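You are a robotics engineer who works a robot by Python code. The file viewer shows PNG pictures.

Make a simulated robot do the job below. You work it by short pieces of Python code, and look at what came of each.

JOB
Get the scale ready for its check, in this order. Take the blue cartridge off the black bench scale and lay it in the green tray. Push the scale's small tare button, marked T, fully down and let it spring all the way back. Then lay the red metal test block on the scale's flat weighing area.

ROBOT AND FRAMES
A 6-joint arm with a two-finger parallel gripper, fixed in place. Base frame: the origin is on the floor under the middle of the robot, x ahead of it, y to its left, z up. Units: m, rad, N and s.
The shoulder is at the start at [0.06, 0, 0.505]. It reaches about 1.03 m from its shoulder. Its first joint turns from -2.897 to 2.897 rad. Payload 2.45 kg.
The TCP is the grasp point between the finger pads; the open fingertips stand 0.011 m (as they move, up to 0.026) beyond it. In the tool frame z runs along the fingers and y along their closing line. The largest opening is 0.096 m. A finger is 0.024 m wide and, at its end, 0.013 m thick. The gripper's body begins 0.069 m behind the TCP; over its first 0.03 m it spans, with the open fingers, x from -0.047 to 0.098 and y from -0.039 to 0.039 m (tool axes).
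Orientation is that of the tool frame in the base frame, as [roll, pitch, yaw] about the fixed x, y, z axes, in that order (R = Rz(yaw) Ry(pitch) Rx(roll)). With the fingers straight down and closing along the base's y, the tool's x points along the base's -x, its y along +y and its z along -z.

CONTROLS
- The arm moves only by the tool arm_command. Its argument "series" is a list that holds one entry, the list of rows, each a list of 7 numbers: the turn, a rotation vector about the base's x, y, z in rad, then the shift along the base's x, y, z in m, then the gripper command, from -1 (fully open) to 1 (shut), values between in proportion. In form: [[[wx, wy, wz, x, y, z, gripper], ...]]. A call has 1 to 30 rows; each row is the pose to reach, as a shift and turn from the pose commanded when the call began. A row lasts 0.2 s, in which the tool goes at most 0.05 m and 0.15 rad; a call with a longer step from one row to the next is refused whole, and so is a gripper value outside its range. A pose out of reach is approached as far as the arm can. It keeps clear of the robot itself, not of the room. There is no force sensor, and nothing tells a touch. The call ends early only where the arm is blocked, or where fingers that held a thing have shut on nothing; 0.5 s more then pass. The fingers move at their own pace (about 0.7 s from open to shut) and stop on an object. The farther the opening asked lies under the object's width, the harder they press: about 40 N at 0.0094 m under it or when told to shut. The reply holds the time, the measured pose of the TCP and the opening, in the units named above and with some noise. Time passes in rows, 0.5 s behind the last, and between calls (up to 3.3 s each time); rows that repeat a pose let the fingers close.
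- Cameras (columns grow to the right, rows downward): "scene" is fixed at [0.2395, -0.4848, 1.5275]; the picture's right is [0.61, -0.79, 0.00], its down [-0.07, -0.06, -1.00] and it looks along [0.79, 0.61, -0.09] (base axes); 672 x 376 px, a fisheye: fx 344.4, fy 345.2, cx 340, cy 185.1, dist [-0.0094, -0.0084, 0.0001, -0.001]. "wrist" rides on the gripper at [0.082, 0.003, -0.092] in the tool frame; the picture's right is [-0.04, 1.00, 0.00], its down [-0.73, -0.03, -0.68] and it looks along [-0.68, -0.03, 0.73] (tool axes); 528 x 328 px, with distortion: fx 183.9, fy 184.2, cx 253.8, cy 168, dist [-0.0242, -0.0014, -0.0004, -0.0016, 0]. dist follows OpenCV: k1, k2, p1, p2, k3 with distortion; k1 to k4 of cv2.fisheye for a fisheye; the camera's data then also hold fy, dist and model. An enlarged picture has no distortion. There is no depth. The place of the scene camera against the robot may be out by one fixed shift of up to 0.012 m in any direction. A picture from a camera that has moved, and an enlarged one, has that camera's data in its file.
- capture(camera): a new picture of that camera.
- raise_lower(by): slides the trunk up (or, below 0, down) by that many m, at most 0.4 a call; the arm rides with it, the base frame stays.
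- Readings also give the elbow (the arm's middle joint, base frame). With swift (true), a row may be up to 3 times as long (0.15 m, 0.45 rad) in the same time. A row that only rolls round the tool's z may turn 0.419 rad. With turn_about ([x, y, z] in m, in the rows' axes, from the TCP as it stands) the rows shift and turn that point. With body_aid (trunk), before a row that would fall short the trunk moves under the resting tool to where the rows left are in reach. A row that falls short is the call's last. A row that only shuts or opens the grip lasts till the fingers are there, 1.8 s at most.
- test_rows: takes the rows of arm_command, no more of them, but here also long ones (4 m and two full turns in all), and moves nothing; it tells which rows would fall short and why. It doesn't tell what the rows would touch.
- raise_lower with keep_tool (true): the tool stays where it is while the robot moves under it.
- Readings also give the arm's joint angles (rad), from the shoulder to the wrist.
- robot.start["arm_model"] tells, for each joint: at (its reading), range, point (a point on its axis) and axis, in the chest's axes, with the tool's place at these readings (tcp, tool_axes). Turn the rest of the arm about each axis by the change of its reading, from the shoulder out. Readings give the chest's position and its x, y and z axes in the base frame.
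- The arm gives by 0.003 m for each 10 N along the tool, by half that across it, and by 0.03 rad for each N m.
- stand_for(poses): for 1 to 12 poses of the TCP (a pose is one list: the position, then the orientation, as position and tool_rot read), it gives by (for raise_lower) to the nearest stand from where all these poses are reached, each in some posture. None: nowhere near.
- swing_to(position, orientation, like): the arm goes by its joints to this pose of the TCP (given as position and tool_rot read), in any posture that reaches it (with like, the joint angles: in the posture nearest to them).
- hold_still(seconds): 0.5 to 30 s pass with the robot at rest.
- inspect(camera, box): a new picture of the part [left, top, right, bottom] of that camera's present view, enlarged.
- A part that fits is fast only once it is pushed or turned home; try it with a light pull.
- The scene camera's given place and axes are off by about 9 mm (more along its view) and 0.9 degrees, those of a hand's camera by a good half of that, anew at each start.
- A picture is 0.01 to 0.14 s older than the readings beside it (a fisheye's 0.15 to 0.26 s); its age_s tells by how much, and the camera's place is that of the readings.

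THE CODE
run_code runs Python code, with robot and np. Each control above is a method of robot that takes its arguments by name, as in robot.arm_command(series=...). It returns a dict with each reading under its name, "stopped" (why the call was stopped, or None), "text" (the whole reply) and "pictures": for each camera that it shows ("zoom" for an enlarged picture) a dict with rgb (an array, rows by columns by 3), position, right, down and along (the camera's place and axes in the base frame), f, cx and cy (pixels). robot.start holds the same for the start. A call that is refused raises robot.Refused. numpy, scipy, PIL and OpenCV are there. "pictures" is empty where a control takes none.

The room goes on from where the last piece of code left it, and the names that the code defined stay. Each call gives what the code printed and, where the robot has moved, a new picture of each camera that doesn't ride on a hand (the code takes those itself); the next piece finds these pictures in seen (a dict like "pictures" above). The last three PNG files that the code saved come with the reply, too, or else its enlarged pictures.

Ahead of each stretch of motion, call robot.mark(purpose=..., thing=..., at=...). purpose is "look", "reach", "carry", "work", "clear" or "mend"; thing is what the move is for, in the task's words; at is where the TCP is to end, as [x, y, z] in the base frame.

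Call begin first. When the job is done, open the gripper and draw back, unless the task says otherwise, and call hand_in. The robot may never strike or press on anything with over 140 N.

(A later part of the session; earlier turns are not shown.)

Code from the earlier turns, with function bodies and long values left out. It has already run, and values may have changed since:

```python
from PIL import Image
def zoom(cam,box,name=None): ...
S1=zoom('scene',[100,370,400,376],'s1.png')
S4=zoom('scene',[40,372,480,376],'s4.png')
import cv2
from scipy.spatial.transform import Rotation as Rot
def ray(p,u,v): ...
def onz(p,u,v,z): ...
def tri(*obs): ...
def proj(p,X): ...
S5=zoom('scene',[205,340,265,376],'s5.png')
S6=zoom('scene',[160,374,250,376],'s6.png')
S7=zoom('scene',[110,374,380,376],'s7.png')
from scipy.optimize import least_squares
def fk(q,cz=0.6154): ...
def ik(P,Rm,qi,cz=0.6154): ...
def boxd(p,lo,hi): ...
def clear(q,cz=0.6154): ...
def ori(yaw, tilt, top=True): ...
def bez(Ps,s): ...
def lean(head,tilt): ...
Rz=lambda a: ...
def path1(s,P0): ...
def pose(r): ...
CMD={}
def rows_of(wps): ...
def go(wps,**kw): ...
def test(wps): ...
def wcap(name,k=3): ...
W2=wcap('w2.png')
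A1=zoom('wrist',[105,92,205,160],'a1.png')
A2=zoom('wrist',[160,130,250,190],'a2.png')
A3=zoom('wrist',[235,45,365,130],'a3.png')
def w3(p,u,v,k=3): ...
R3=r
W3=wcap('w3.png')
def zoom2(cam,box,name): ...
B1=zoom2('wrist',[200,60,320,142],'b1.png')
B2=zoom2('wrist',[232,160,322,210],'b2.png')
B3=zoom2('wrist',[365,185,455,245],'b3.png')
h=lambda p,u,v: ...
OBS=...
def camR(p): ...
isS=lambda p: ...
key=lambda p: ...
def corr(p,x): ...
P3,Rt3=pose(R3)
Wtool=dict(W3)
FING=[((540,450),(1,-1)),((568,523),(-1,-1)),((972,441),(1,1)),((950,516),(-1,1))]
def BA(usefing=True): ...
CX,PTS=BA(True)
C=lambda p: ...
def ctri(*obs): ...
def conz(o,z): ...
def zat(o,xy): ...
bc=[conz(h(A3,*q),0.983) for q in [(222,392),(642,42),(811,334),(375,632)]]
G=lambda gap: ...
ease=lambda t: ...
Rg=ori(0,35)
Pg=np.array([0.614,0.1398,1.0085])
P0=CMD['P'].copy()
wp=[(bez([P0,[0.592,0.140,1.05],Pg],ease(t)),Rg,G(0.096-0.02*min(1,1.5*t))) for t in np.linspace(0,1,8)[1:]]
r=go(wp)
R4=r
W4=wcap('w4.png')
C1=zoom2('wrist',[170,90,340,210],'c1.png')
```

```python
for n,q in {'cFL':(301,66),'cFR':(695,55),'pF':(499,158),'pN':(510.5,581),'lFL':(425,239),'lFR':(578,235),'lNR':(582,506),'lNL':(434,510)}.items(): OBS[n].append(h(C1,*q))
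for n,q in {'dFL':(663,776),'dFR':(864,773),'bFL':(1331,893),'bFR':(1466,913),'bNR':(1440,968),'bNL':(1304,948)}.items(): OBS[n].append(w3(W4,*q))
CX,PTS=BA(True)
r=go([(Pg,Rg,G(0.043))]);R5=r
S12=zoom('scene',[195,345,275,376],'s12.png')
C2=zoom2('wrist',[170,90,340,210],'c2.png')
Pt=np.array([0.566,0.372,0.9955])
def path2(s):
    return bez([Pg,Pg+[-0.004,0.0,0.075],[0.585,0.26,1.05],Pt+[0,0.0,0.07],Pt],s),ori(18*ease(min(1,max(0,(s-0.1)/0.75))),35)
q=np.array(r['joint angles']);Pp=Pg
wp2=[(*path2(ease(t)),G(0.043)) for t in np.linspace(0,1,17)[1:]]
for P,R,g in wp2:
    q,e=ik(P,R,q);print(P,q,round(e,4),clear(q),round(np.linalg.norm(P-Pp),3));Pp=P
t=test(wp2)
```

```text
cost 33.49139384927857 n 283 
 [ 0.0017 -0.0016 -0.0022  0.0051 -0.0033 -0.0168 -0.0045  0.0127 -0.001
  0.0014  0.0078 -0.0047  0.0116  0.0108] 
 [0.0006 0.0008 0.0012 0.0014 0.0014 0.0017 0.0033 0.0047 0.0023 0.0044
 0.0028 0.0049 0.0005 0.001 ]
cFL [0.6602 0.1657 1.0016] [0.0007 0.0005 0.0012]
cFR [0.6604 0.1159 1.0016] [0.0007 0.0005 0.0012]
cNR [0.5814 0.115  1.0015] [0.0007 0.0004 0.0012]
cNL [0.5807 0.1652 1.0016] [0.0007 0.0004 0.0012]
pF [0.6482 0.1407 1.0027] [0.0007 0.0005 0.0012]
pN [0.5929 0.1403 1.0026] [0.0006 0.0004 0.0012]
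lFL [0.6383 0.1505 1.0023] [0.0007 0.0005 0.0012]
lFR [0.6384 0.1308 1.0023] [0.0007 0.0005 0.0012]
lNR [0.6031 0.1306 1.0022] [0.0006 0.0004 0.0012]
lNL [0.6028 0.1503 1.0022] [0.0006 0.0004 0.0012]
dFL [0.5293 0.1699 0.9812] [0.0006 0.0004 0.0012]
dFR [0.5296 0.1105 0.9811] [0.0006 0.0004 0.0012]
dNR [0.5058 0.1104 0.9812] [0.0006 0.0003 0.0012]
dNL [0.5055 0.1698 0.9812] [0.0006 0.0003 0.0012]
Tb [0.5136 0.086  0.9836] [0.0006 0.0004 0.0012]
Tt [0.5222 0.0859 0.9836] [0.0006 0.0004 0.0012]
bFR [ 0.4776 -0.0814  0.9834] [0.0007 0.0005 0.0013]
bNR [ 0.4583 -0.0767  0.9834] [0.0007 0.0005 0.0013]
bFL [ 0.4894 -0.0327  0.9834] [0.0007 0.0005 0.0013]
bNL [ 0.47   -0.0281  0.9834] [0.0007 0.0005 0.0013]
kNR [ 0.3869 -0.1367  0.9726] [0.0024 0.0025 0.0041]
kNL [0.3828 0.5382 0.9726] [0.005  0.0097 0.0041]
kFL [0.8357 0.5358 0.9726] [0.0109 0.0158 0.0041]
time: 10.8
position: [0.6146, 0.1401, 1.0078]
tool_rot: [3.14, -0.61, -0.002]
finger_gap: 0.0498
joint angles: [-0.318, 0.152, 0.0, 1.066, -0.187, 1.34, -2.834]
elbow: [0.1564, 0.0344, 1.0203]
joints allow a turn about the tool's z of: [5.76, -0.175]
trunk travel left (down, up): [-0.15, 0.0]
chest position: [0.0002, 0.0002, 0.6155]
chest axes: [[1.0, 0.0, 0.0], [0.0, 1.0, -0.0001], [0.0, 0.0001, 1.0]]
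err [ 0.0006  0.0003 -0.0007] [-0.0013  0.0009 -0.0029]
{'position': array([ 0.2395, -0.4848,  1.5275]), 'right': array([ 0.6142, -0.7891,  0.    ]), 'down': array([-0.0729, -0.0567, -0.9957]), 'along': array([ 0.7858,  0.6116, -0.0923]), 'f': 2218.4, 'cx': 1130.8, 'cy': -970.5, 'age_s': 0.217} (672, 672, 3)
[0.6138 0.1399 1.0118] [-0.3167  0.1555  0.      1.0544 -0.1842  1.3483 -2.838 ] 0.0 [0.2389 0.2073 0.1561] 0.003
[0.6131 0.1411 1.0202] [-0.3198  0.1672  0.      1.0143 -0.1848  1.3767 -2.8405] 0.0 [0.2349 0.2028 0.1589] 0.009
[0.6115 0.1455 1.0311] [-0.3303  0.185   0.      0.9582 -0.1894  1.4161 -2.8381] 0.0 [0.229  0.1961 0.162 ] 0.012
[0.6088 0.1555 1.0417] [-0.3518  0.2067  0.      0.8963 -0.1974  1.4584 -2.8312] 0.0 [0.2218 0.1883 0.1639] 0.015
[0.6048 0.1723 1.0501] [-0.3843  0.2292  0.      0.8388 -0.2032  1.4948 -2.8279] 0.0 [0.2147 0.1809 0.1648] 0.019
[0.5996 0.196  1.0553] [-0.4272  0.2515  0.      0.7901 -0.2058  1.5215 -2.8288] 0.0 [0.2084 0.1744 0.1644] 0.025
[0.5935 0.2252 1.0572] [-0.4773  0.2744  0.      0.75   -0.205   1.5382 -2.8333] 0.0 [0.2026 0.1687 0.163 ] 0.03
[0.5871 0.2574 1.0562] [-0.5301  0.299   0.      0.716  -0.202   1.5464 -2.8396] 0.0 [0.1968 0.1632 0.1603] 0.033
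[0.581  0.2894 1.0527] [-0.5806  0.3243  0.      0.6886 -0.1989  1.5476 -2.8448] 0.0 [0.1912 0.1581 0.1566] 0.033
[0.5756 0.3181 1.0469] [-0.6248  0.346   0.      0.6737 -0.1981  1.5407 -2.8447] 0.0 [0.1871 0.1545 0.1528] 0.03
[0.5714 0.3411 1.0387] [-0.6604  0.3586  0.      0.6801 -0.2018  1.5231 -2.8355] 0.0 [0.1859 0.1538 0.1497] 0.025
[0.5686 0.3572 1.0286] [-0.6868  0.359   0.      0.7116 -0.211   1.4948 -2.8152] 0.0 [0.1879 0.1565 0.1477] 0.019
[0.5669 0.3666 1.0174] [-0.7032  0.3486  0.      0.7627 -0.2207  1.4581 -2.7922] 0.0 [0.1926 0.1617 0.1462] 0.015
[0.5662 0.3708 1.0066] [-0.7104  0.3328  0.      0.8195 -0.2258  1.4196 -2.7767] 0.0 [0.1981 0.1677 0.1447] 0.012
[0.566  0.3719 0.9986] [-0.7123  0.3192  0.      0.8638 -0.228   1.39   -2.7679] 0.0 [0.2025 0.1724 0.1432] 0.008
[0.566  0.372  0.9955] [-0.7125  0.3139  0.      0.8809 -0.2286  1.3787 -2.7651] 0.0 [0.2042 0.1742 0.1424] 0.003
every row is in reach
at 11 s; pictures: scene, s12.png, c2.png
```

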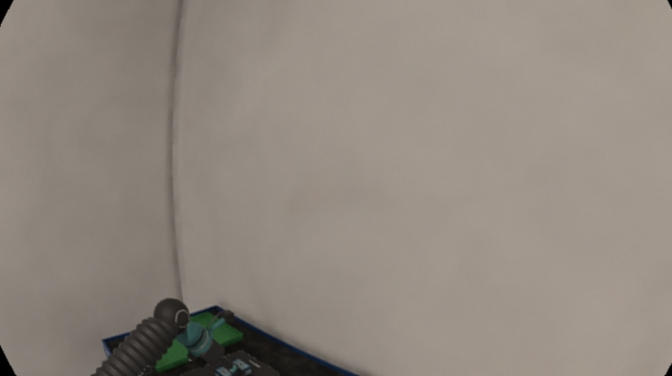

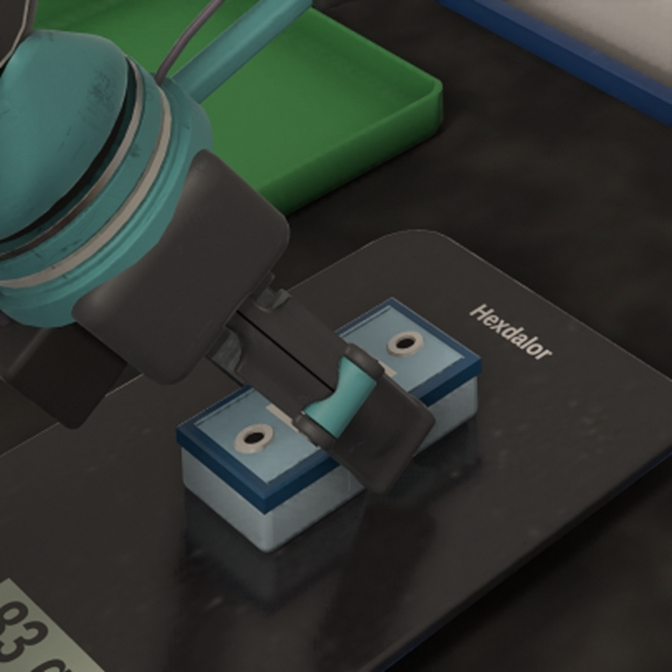

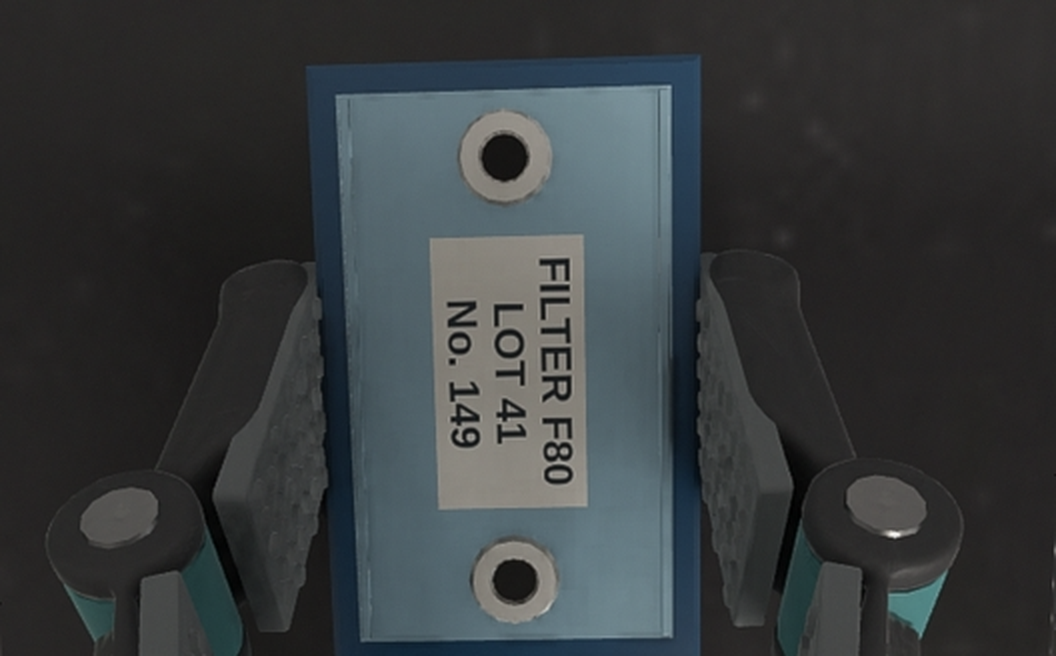

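```python
Pt=np.array([0.566,0.372,0.9942])
wp2=[(*path2(ease(t)),G(0.043)) for t in np.linspace(0,1,17)[1:]]
robot.mark(purpose='carry',thing='blue cartridge',at=Pt.tolist())
r=go(wp2);R6=r
W5=wcap('w5.png')
S13=zoom('scene',[140,320,210,366],'s13.png')
C3=zoom2('wrist',[170,90,340,210],'c3.png')
```

```text
time: 14.3
position: [0.5657, 0.3711, 0.9943]
tool_rot: [3.138, -0.609, 0.31]
finger_gap: 0.0498
joint angles: [-0.714, 0.314, 0.0, 0.881, -0.234, 1.381, -2.759]
elbow: [0.1867, 0.1109, 0.9983]
joints allow a turn about the tool's z of: [5.76, -0.175]
trunk travel left (down, up): [-0.15, 0.0]
chest position: [0.0002, 0.0002, 0.6155]
chest axes: [[1.0, 0.0, 0.0], [0.0, 1.0, -0.0002], [0.0, 0.0002, 1.0]]
err [-0.0003 -0.0009  0.0001] [-0.0034  0.0009 -0.0062]
{'position': array([ 0.2395, -0.4848,  1.5275]), 'right': array([ 0.6142, -0.7891,  0.    ]), 'down': array([-0.0729, -0.0567, -0.9957]), 'along': array([ 0.7858,  0.6116, -0.0923]), 'f': 2054.8, 'cx': 1537.5, 'cy': -806.2, 'age_s': 0.202} (672, 672, 3)
at 14 s; pictures: scene, w5.png, s13.png, c3.png
```

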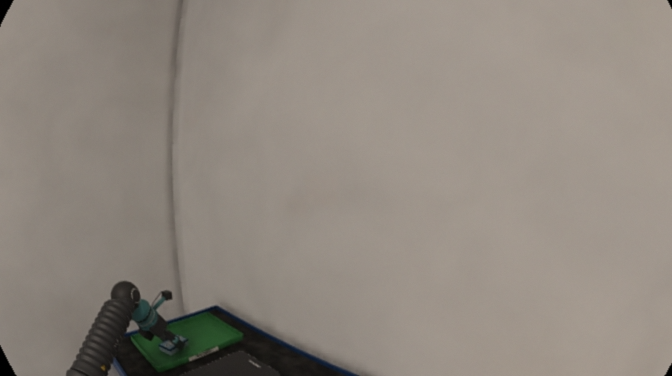

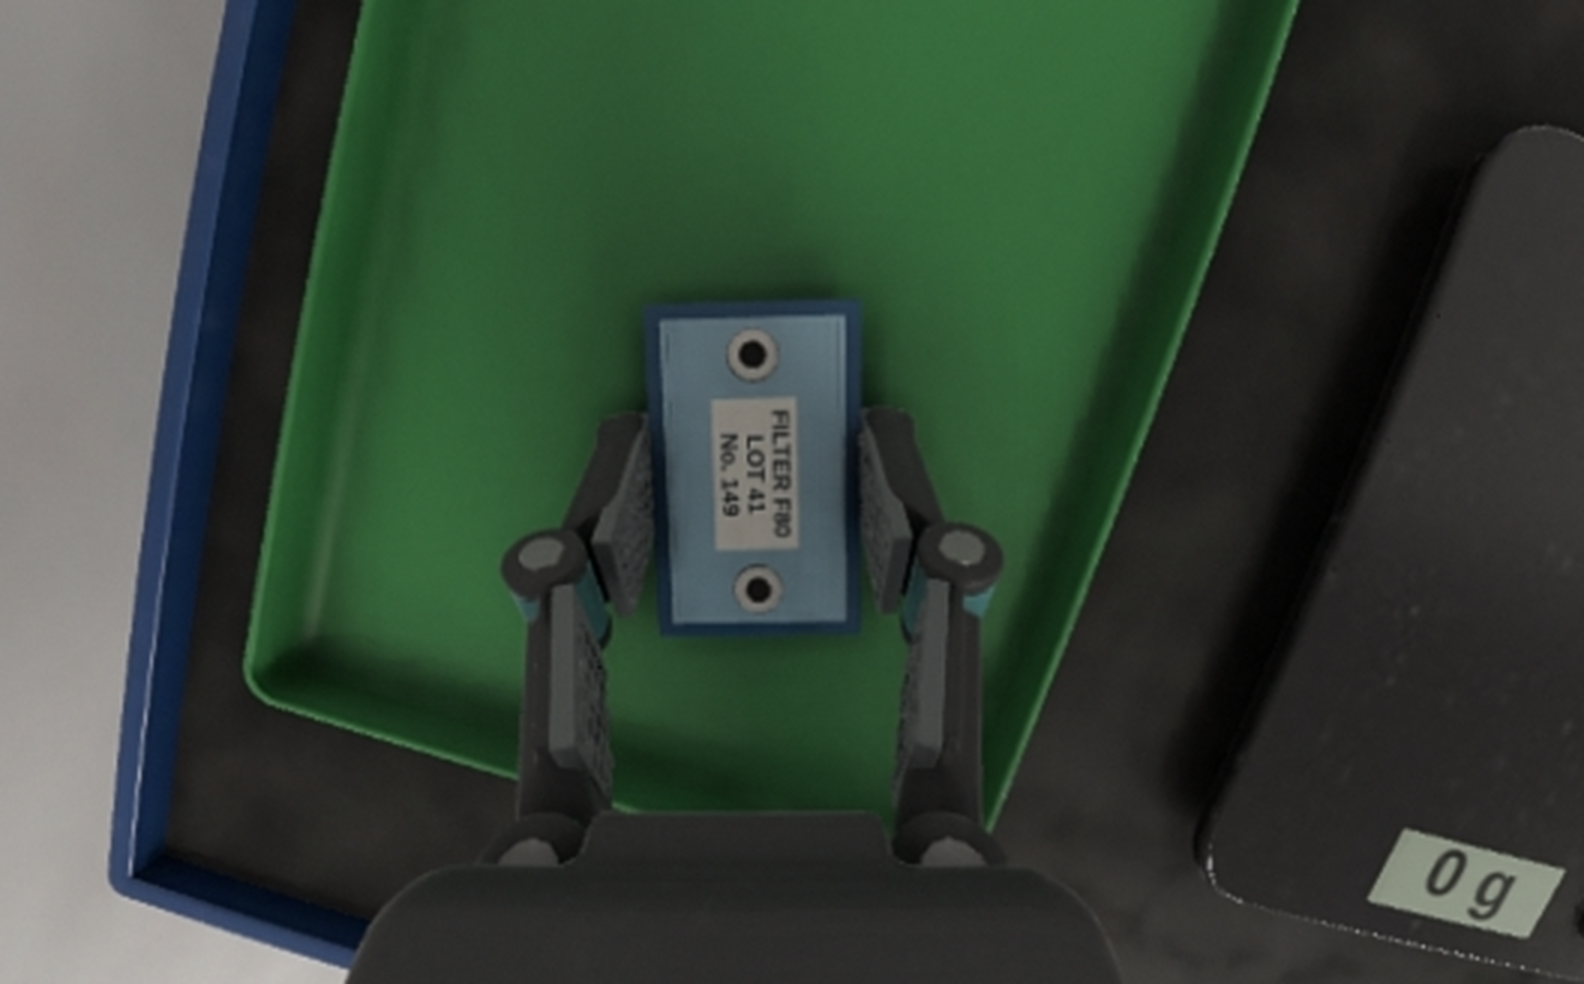

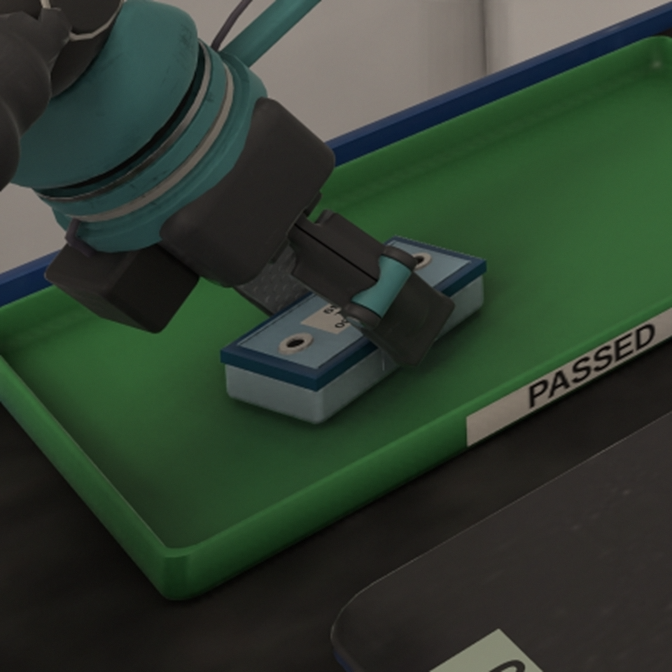

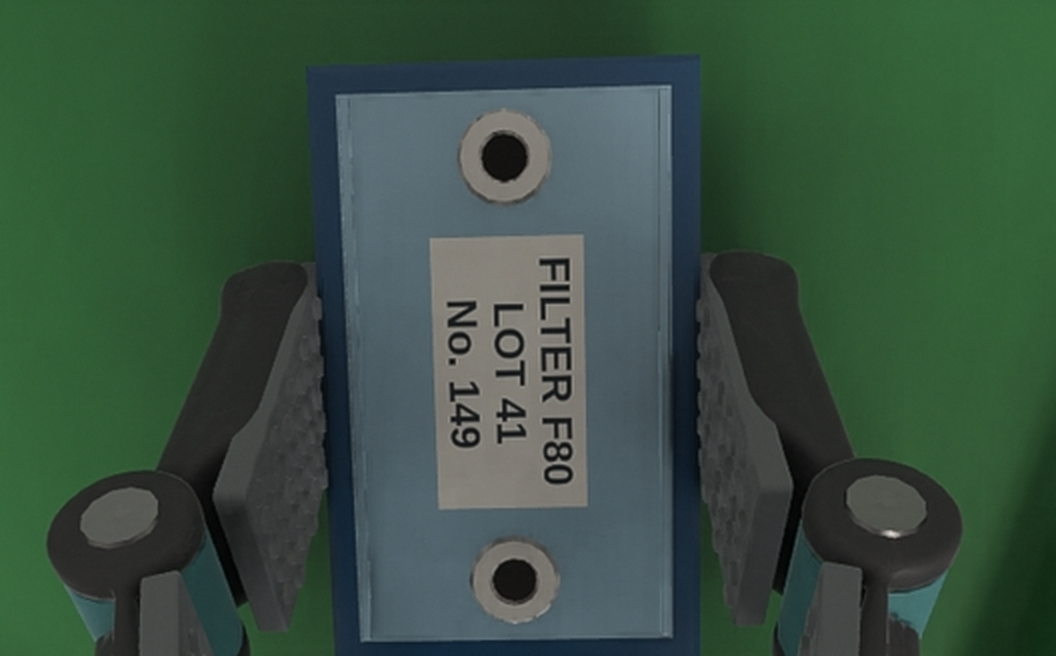

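```python
Rt=CMD['R'];Pt2=Pt-[0,0,0.0017]
r=go([(Pt2,Rt,G(0.043)),(Pt2,Rt,G(0.074))])
C4=zoom2('wrist',[170,90,340,210],'c4.png')
S14=zoom('scene',[140,320,210,366],'s14.png')
Pb=np.array([0.5175,0.0860,1.021])
def path3(s):
    e=ease(min(1,max(0,(s-0.15)/0.75)))
    return bez([Pt2,Pt2+[-0.012,-0.004,0.06],Pt2+[-0.025,-0.02,0.075],[0.52,0.17,1.07],Pb+[0,0,0.05],Pb],s),ori(18-48*e,35-10*e)
ts=np.linspace(0,1,17)[1:]
wp3=[(*path3(ease(t)),G(0.074*(1-min(1,max(0,(t-0.33)/0.4))))) for t in ts]
q=np.array(r['joint angles']);Pp=Pt2;Rp=Rt
for P,R,g in wp3:
    q,e=ik(P,R,q);print(P,round(g,2),q,round(e,4),clear(q),round(np.linalg.norm(P-Pp),3),round(Rot.from_matrix(R@Rp.T).magnitude(),3));Pp=P;Rp=R
t=test(wp3)
```

```text
time: 15.2
position: [0.5645, 0.3721, 0.991]
tool_rot: [3.138, -0.611, 0.314]
finger_gap: 0.0742
joint angles: [-0.714, 0.307, 0.0, 0.901, -0.23, 1.367, -2.761]
elbow: [0.1841, 0.1078, 0.999]
joints allow a turn about the tool's z of: [5.76, -0.175]
trunk travel left (down, up): [-0.15, 0.0]
chest position: [0.0002, 0.0002, 0.6154]
chest axes: [[1.0, 0.0, 0.0], [0.0, 1.0, -0.0002], [0.0, 0.0002, 1.0]]
err [-0.0015  0.0001 -0.0015] [-0.0028 -0.001  -0.0022]
{'position': array([ 0.2395, -0.4848,  1.5275]), 'right': array([ 0.6142, -0.7891,  0.    ]), 'down': array([-0.0729, -0.0567, -0.9957]), 'along': array([ 0.7858,  0.6116, -0.0923]), 'f': 2054.8, 'cx': 1537.5, 'cy': -806.2, 'age_s': 0.198} (672, 672, 3)
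[0.5653 0.3718 0.9958] -0.54 [-0.713   0.3121  0.      0.8825 -0.2289  1.3789 -2.7647] 0.0 [0.2047 0.1748 0.143 ] 0.003 0.0
[0.5634 0.3708 1.0046] -0.54 [-0.714   0.3212  0.      0.8431 -0.2282  1.4086 -2.7707] 0.0 [0.202  0.1719 0.1463] 0.009 0.0
[0.5603 0.3681 1.0166] -0.54 [-0.7139  0.3318  0.      0.791  -0.2268  1.4491 -2.7802] 0.0 [0.1987 0.1685 0.1507] 0.013 0.0
[0.5562 0.3613 1.0296] -0.54 [-0.709   0.3347  0.      0.7465 -0.2233  1.4887 -2.7937] 0.0 [0.1974 0.167  0.1561] 0.015 0.0
[0.5511 0.3473 1.0416] -0.54 [-0.6997  0.3284  0.      0.716  -0.2307  1.5336 -2.7865] 0.0 [0.1986 0.1681 0.1629] 0.019 0.028
[0.5452 0.3236 1.0515] -0.37 [-0.685   0.3133  0.      0.7008 -0.2575  1.5911 -2.7415] 0.0 [0.2022 0.1716 0.1705] 0.026 0.079
[0.539  0.2898 1.0586] -0.13 [-0.6588  0.2883  0.      0.7055 -0.2944  1.6556 -2.6687] 0.0 [0.2082 0.1776 0.1785] 0.035 0.124
[0.5328 0.2484 1.0627] 0.11 [-0.6163  0.2568  0.      0.7271 -0.3282  1.7197 -2.5842] 0.0 [0.2154 0.185  0.1857] 0.042 0.153
[0.5274 0.2041 1.0638] 0.35 [-0.558   0.2235  0.      0.7602 -0.3498  1.7733 -2.5039] 0.0 [0.2232 0.1927 0.1911] 0.045 0.158
[0.5232 0.1628 1.0618] 0.6 [-0.4921  0.1915  0.      0.8023 -0.3575  1.8067 -2.4394] 0.0 [0.2311 0.2006 0.1946] 0.042 0.14
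[0.5203 0.1294 1.0569] 0.84 [-0.4309  0.161   0.      0.8537 -0.3549  1.8144 -2.3967] 0.0 [0.2394 0.2092 0.1965] 0.034 0.102
[0.5186 0.1063 1.0493] 1.0 [-0.3844  0.1307  0.      0.9147 -0.3471  1.7964 -2.3768] 0.0 [0.2486 0.2191 0.1974] 0.024 0.056
[0.5178 0.0932 1.0401] 1.0 [-0.3557  0.1007  0.      0.9814 -0.3378  1.7594 -2.3766] 0.0 [0.258  0.2299 0.1971] 0.016 0.014
[0.5176 0.0876 1.0308] 1.0 [-0.3428  0.078   0.      1.0381 -0.3318  1.7235 -2.3763] 0.0 [0.2653 0.2383 0.1953] 0.011 0.0
[0.5175 0.0861 1.0237] 1.0 [-0.3394  0.0649  0.      1.0755 -0.3297  1.6996 -2.3712] 0.0 [0.2695 0.2433 0.1929] 0.007 0.0
[0.5175 0.086  1.021 ] 1.0 [-0.3392  0.0605  0.      1.089  -0.3292  1.6909 -2.3685] 0.0 [0.271  0.245  0.1919] 0.003 0.0
every row is in reach
at 15 s; pictures: scene, c4.png, s14.png
```

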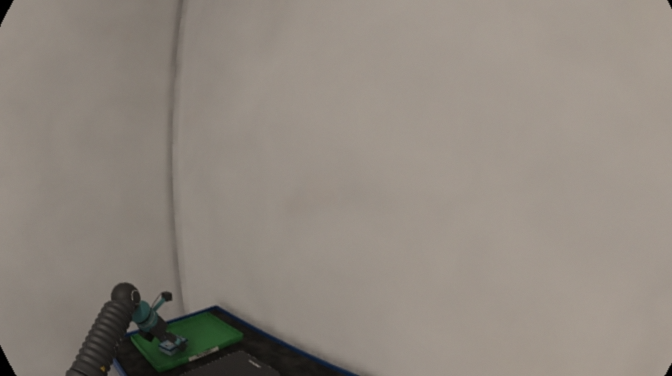

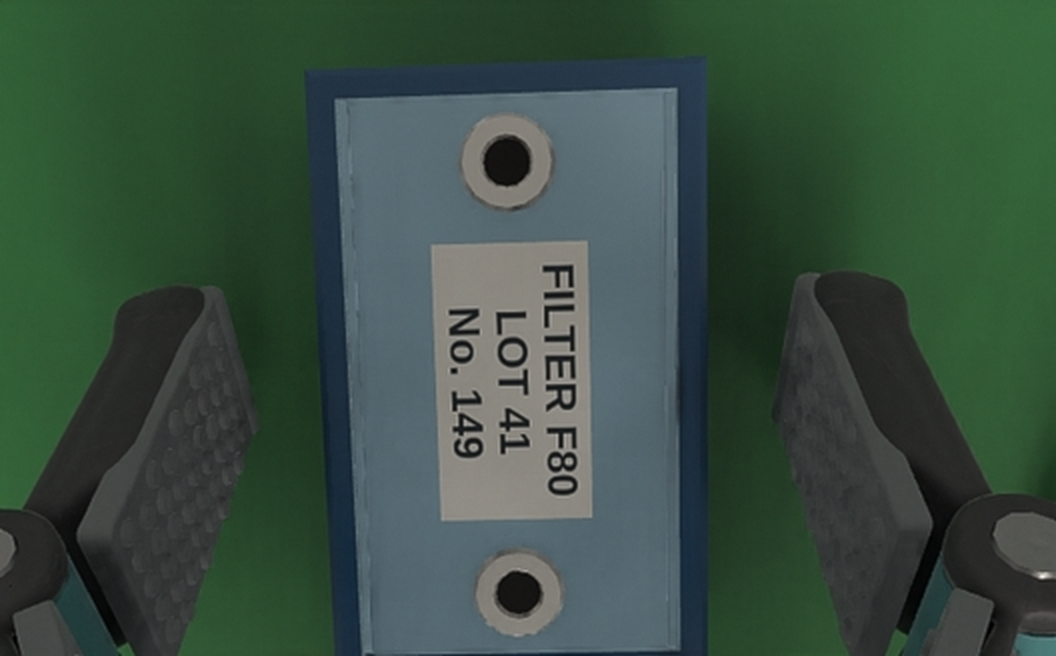

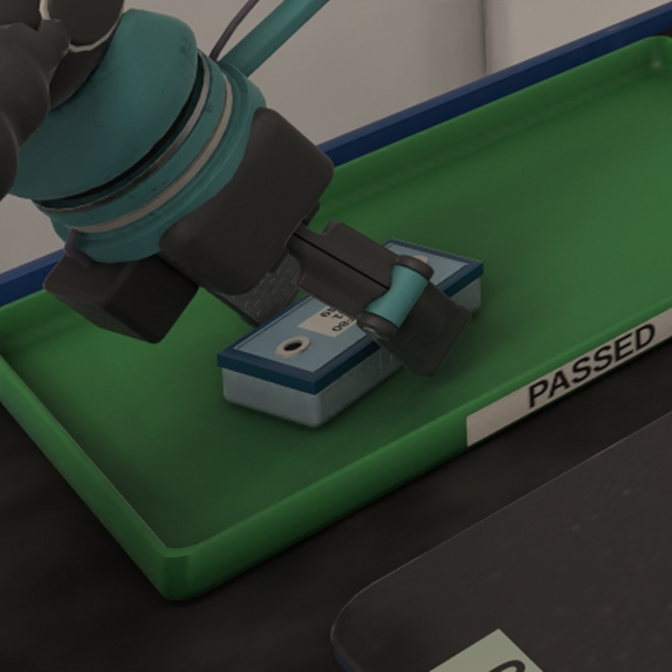

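```python
ts=np.linspace(0,1,19)[1:]
wp3=[(*path3(ease(t)),G(0.074*(1-min(1,max(0,(t-0.33)/0.35))))) for t in ts]
robot.mark(purpose='reach',thing='tare button',at=Pb.tolist())
r=go(wp3);R7=r
W6=wcap('w6.png')
S15=zoom('scene',[175,374,245,376],'s15.png')
D1=zoom2('wrist',[190,115,310,190],'d1.png')
```

```text
time: 19.3
position: [0.5175, 0.0856, 1.0216]
tool_rot: [3.138, -0.435, -0.523]
finger_gap: 0.0002
joint angles: [-0.339, 0.063, 0.0, 1.084, -0.328, 1.696, -2.372]
elbow: [0.1227, 0.0216, 1.0266]
joints allow a turn about the tool's z of: [5.236, -0.524]
trunk travel left (down, up): [-0.15, 0.0]
chest position: [0.0003, 0.0002, 0.6155]
chest axes: [[1.0, 0.0, -0.0001], [0.0, 1.0, -0.0002], [0.0001, 0.0002, 1.0]]
err [ 0.     -0.0004  0.0006] [-0.0022  0.0028 -0.0009]
{'position': array([ 0.2395, -0.4848,  1.5275]), 'right': array([ 0.6142, -0.7891,  0.    ]), 'down': array([-0.0729, -0.0567, -0.9957]), 'along': array([ 0.7858,  0.6116, -0.0923]), 'f': 2433.8, 'cx': 1447.2, 'cy': -1268.1, 'age_s': 0.196} (672, 672, 3)
at 19 s; pictures: scene, w6.png, s15.png, d1.png
```

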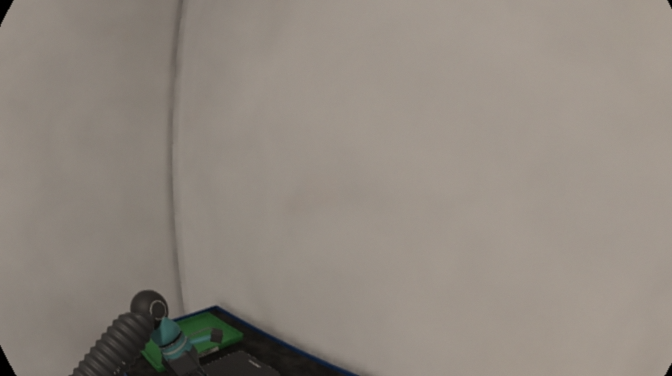

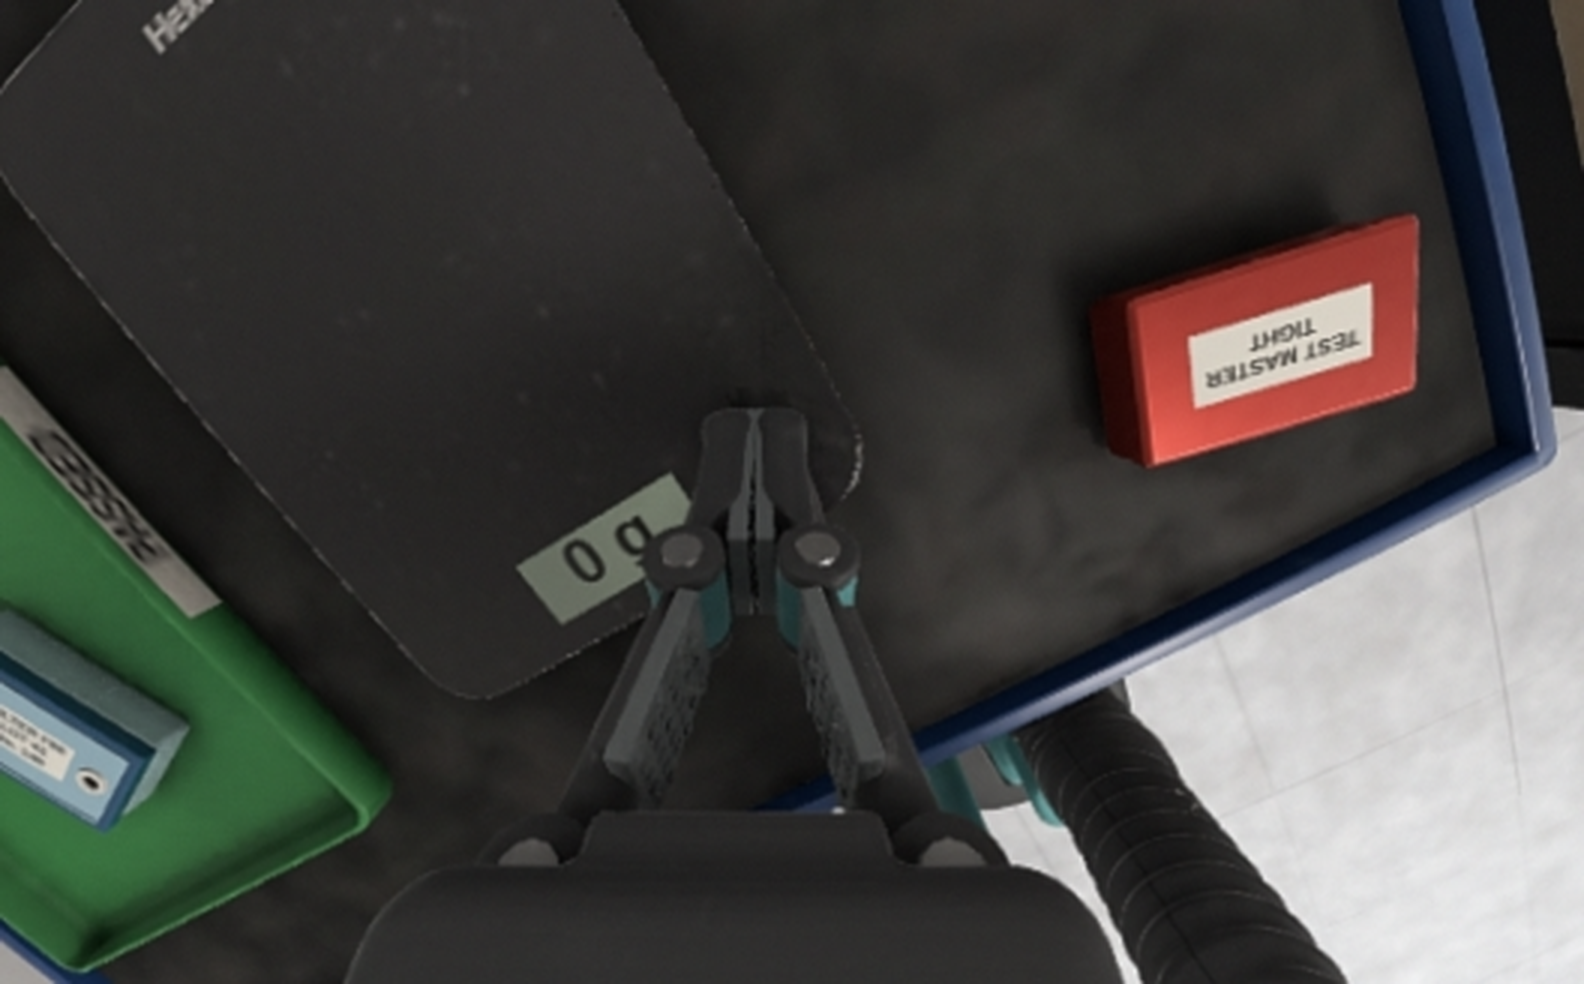

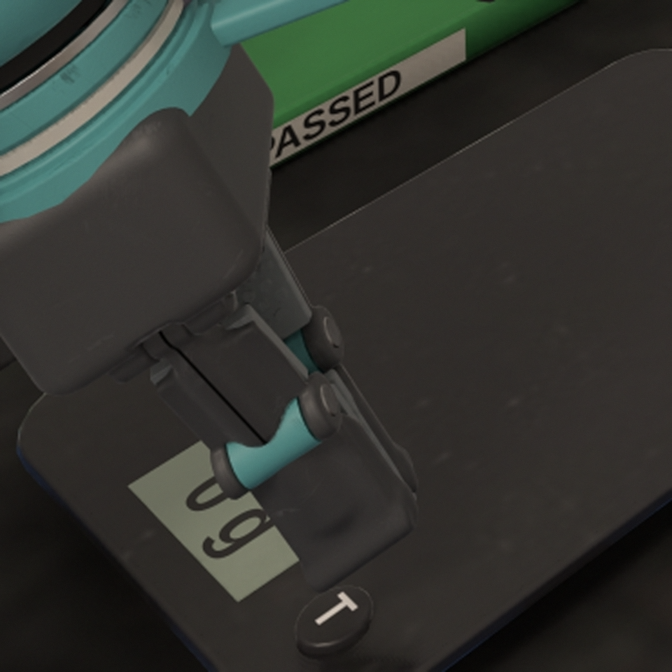

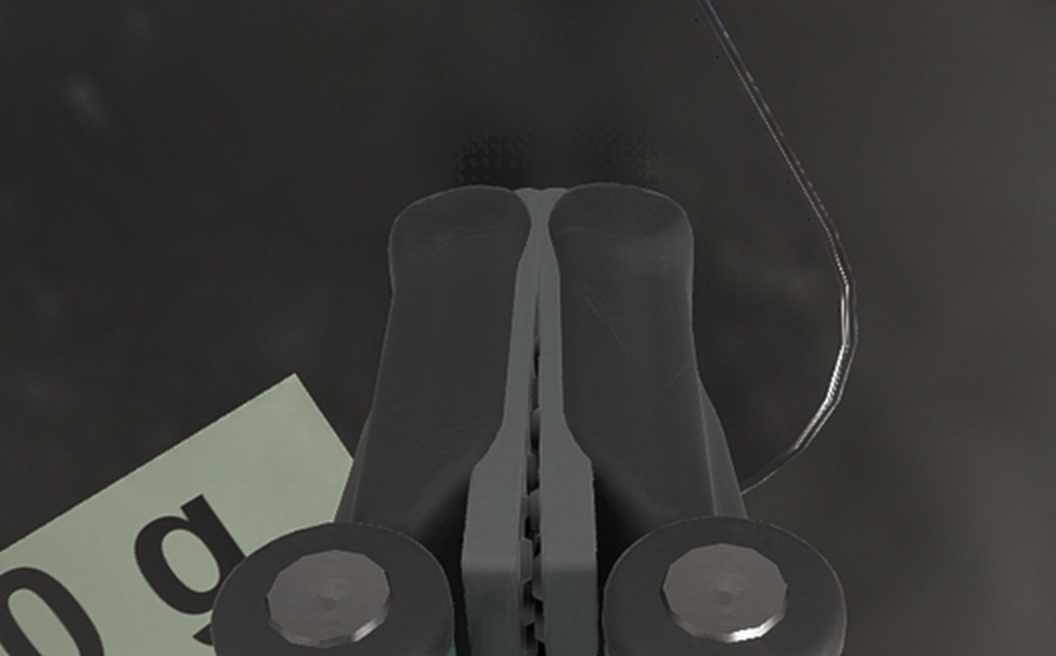

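```python
P7,Rt7=pose(R7)
def totool(o,r):
    P,R=pose(r);a,d=ray(C(o[0]),o[1],o[2]);return R.T@(a-P),R.T@d
a,d=totool(h(D1,541,188),R7);print('tip',a+d*(0.0113-a[0])/d[0])
for o in [h(C1,216,291),h(C1,255,428)]:
    a,d=totool(o,R4);print('tip75',a+d*(-0.0376-a[1])/d[1])
print('display',conz(h(D1,296,373),0.9805),conz(w3(W6,515,568),0.9805),conz(w3(W6,560,625),0.9805))
print('block label',[conz(w3(W6,*q),0.9835) for q in [(1187,336),(1372,282),(1372,357),(1195,409)]])
im=cv2.resize(S15['rgb'][420:672,220:472],None,fx=4,fy=4,interpolation=cv2.INTER_CUBIC)
im=np.clip(im.astype(float)*2,0,255).astype(np.uint8)
for x in [-0.0115,0.0115]:
    for y in [-0.012,0,0.012]:
        X=P7+Rt7@[x,y,0.024];u=(proj(C(S15),X)-[220,420]+0.5)*4;cv2.circle(im,(int(u[0]),int(u[1])),4,(255,0,0),-1)
        if y==0:print(X)
u=(proj(C(S15),[0.5178,0.086,0.9836])-[220,420]+0.5)*4;cv2.circle(im,(int(u[0]),int(u[1])),4,(0,255,0),-1)
Image.fromarray(im).save('o.png')
```

```text
tip [ 0.0113 -0.0009  0.0227]
tip75 [ 0.0123 -0.0376  0.0129]
tip75 [-0.0116 -0.0376  0.0129]
display [0.5294 0.1103 0.9805] [0.5293 0.1706 0.9805] [0.5057 0.1706 0.9805]
block label [array([ 0.4901, -0.0323,  0.9835]), array([ 0.4779, -0.081 ,  0.9835]), array([ 0.4582, -0.0762,  0.9835]), array([ 0.4698, -0.0279,  0.9835])]
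[0.5172 0.0857 0.995 ]
[0.5353 0.0753 1.0047]
at 19 s; pictures: o.png
```

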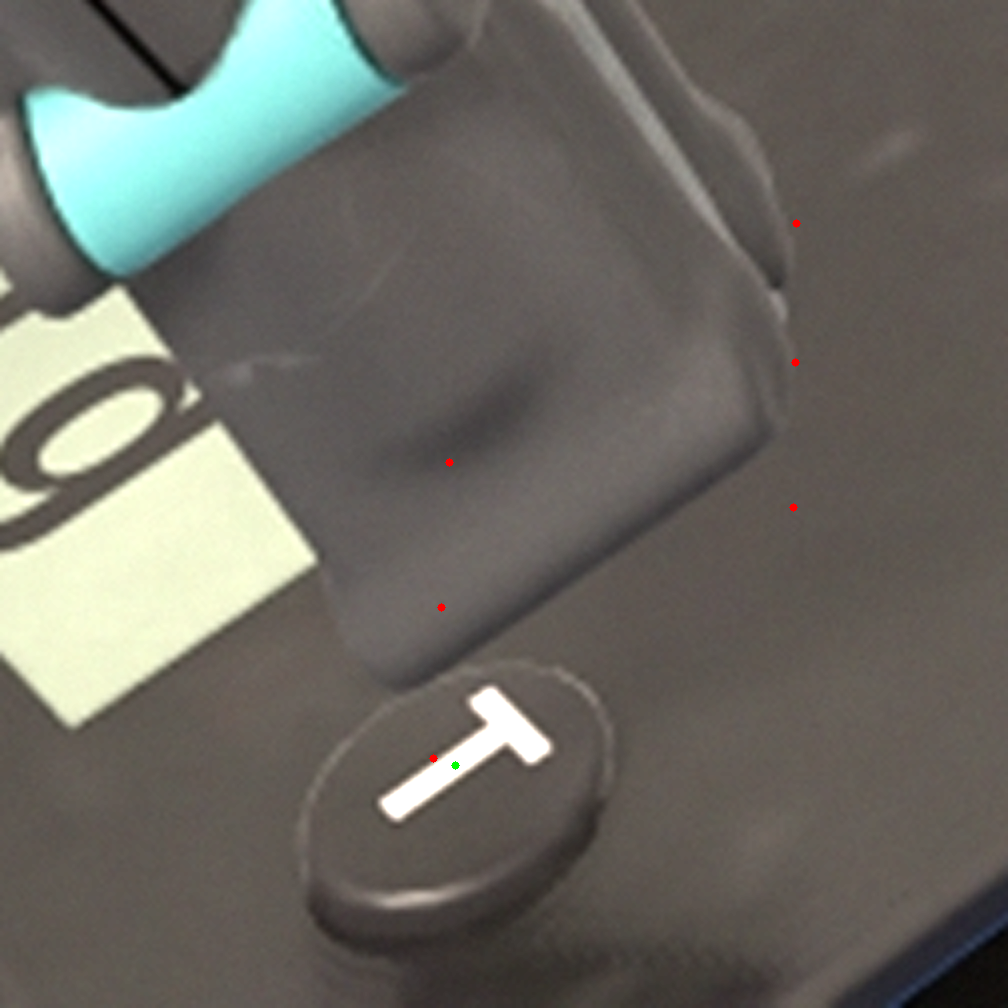

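```python
Rb=CMD['R']
Pp=np.array([0.518,0.0858,1.003])
robot.mark(purpose='work',thing='tare button',at=Pp.tolist())
r=go([(Pb+(Pp-Pb)*s,Rb,1) for s in [0.3,0.58,0.76,0.9,1.0]]);R8=r
S16=zoom('scene',[175,374,245,376],'s16.png')
def crop(S,name):
    im=cv2.resize(S['rgb'][420:672,220:472],None,fx=4,fy=4,interpolation=cv2.INTER_CUBIC)
    Image.fromarray(np.clip(im.astype(float)*2,0,255).astype(np.uint8)).save(name)
crop(S16,'o.png')
D2=zoom2('wrist',[190,115,310,190],'d2.png')
```

```text
time: 20.6
position: [0.5174, 0.0871, 1.0062]
tool_rot: [-3.14, -0.441, -0.524]
finger_gap: 0.0002
joint angles: [-0.34, 0.037, 0.0, 1.162, -0.328, 1.641, -2.351]
elbow: [0.1109, 0.0204, 1.0259]
joints allow a turn about the tool's z of: [5.236, -0.524]
trunk travel left (down, up): [-0.15, 0.0]
chest position: [0.0002, 0.0001, 0.6156]
chest axes: [[1.0, 0.0, 0.0001], [0.0, 1.0, -0.0001], [-0.0001, 0.0001, 1.0]]
err [-0.0006  0.0013  0.0032] [-0.0011 -0.0048  0.0003]
{'position': array([ 0.2395, -0.4848,  1.5275]), 'right': array([ 0.6142, -0.7891,  0.    ]), 'down': array([-0.0729, -0.0567, -0.9957]), 'along': array([ 0.7858,  0.6116, -0.0923]), 'f': 2433.8, 'cx': 1447.2, 'cy': -1268.1, 'age_s': 0.207} (672, 672, 3)
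at 21 s; pictures: scene, s16.png, o.png, d2.png
```

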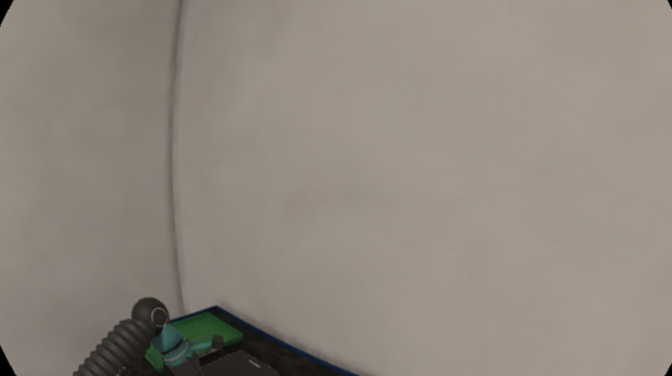

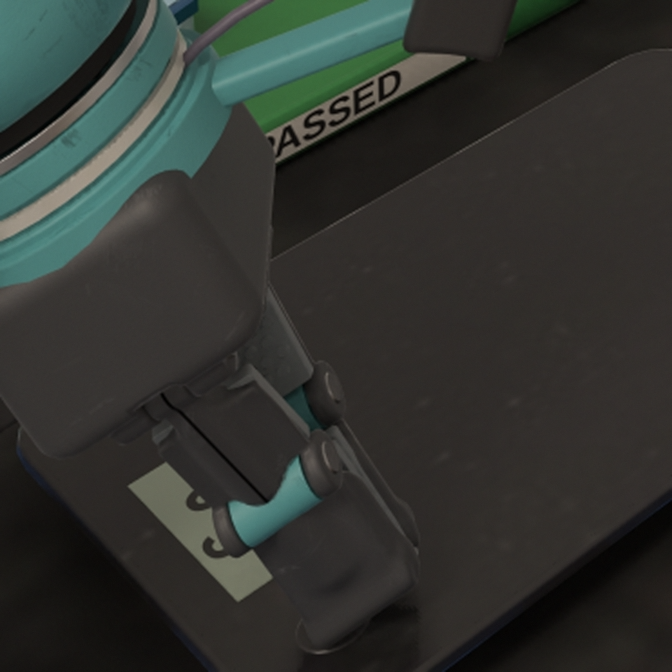

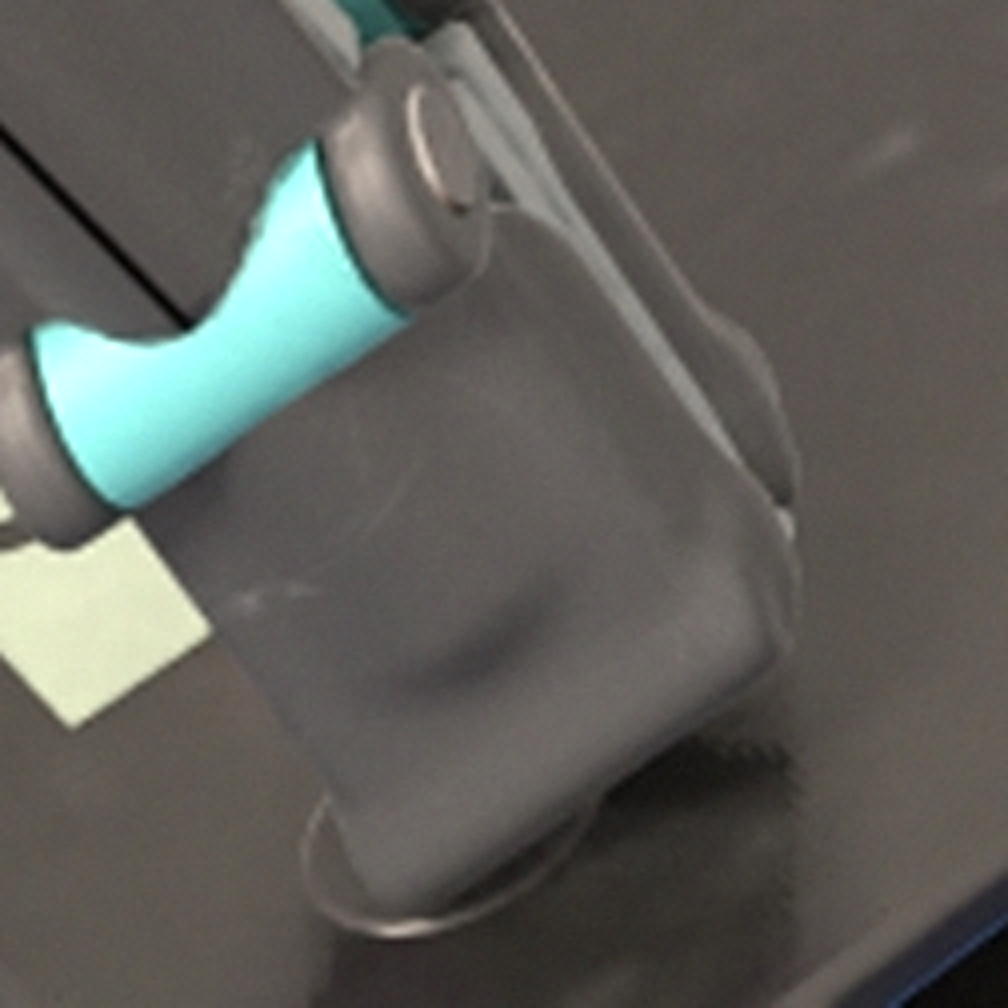

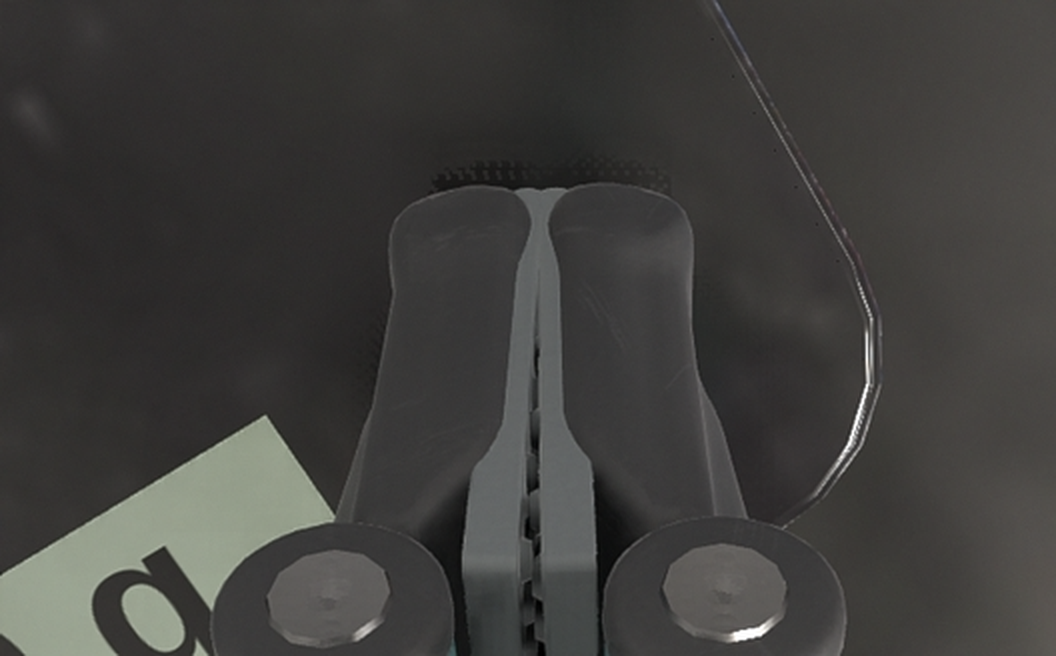

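```python
Pp2=Pp-[0,0,0.0015]
r=go([(Pp2,Rb,1)]);R9=r
S17=zoom('scene',[175,374,245,376])
def strip(Ss,name):
    im=np.hstack([cv2.resize(S['rgb'][575:672,285:385],None,fx=5,fy=5,interpolation=cv2.INTER_CUBIC) for S in Ss])
    Image.fromarray(np.clip(im.astype(float)*2,0,255).astype(np.uint8)).save(name)
    for S in Ss:
        col=S['rgb'][636:664,315:323].astype(float).mean((1,2));w=np.maximum(col-0.5*(col.max()+np.median(col)),0)
        print('rim highlight row',636+(w*np.arange(len(w))).sum()/w.sum())
strip([S15,S16,S17],'o.png')
```

```text
time: 20.9
position: [0.5173, 0.0871, 1.0062]
tool_rot: [-3.138, -0.443, -0.525]
finger_gap: 0.0002
joint angles: [-0.34, 0.035, 0.0, 1.164, -0.33, 1.639, -2.351]
elbow: [0.1082, 0.0193, 1.0291]
joints allow a turn about the tool's z of: [5.236, -0.524]
trunk travel left (down, up): [-0.15, 0.0]
chest position: [0.0001, 0.0001, 0.6156]
chest axes: [[1.0, -0.0001, 0.0002], [0.0001, 1.0, -0.0001], [-0.0002, 0.0001, 1.0]]
err [-0.0007  0.0013  0.0047] [-0.0005 -0.0074  0.0001]
{'position': array([ 0.2395, -0.4848,  1.5275]), 'right': array([ 0.6142, -0.7891,  0.    ]), 'down': array([-0.0729, -0.0567, -0.9957]), 'along': array([ 0.7858,  0.6116, -0.0923]), 'f': 2433.8, 'cx': 1447.2, 'cy': -1268.1, 'age_s': 0.206} (672, 672, 3)
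rim highlight row 644.5746901500327
rim highlight row 652.0380756367379
rim highlight row 652.0671105193076
at 21 s; pictures: scene, o.png
```

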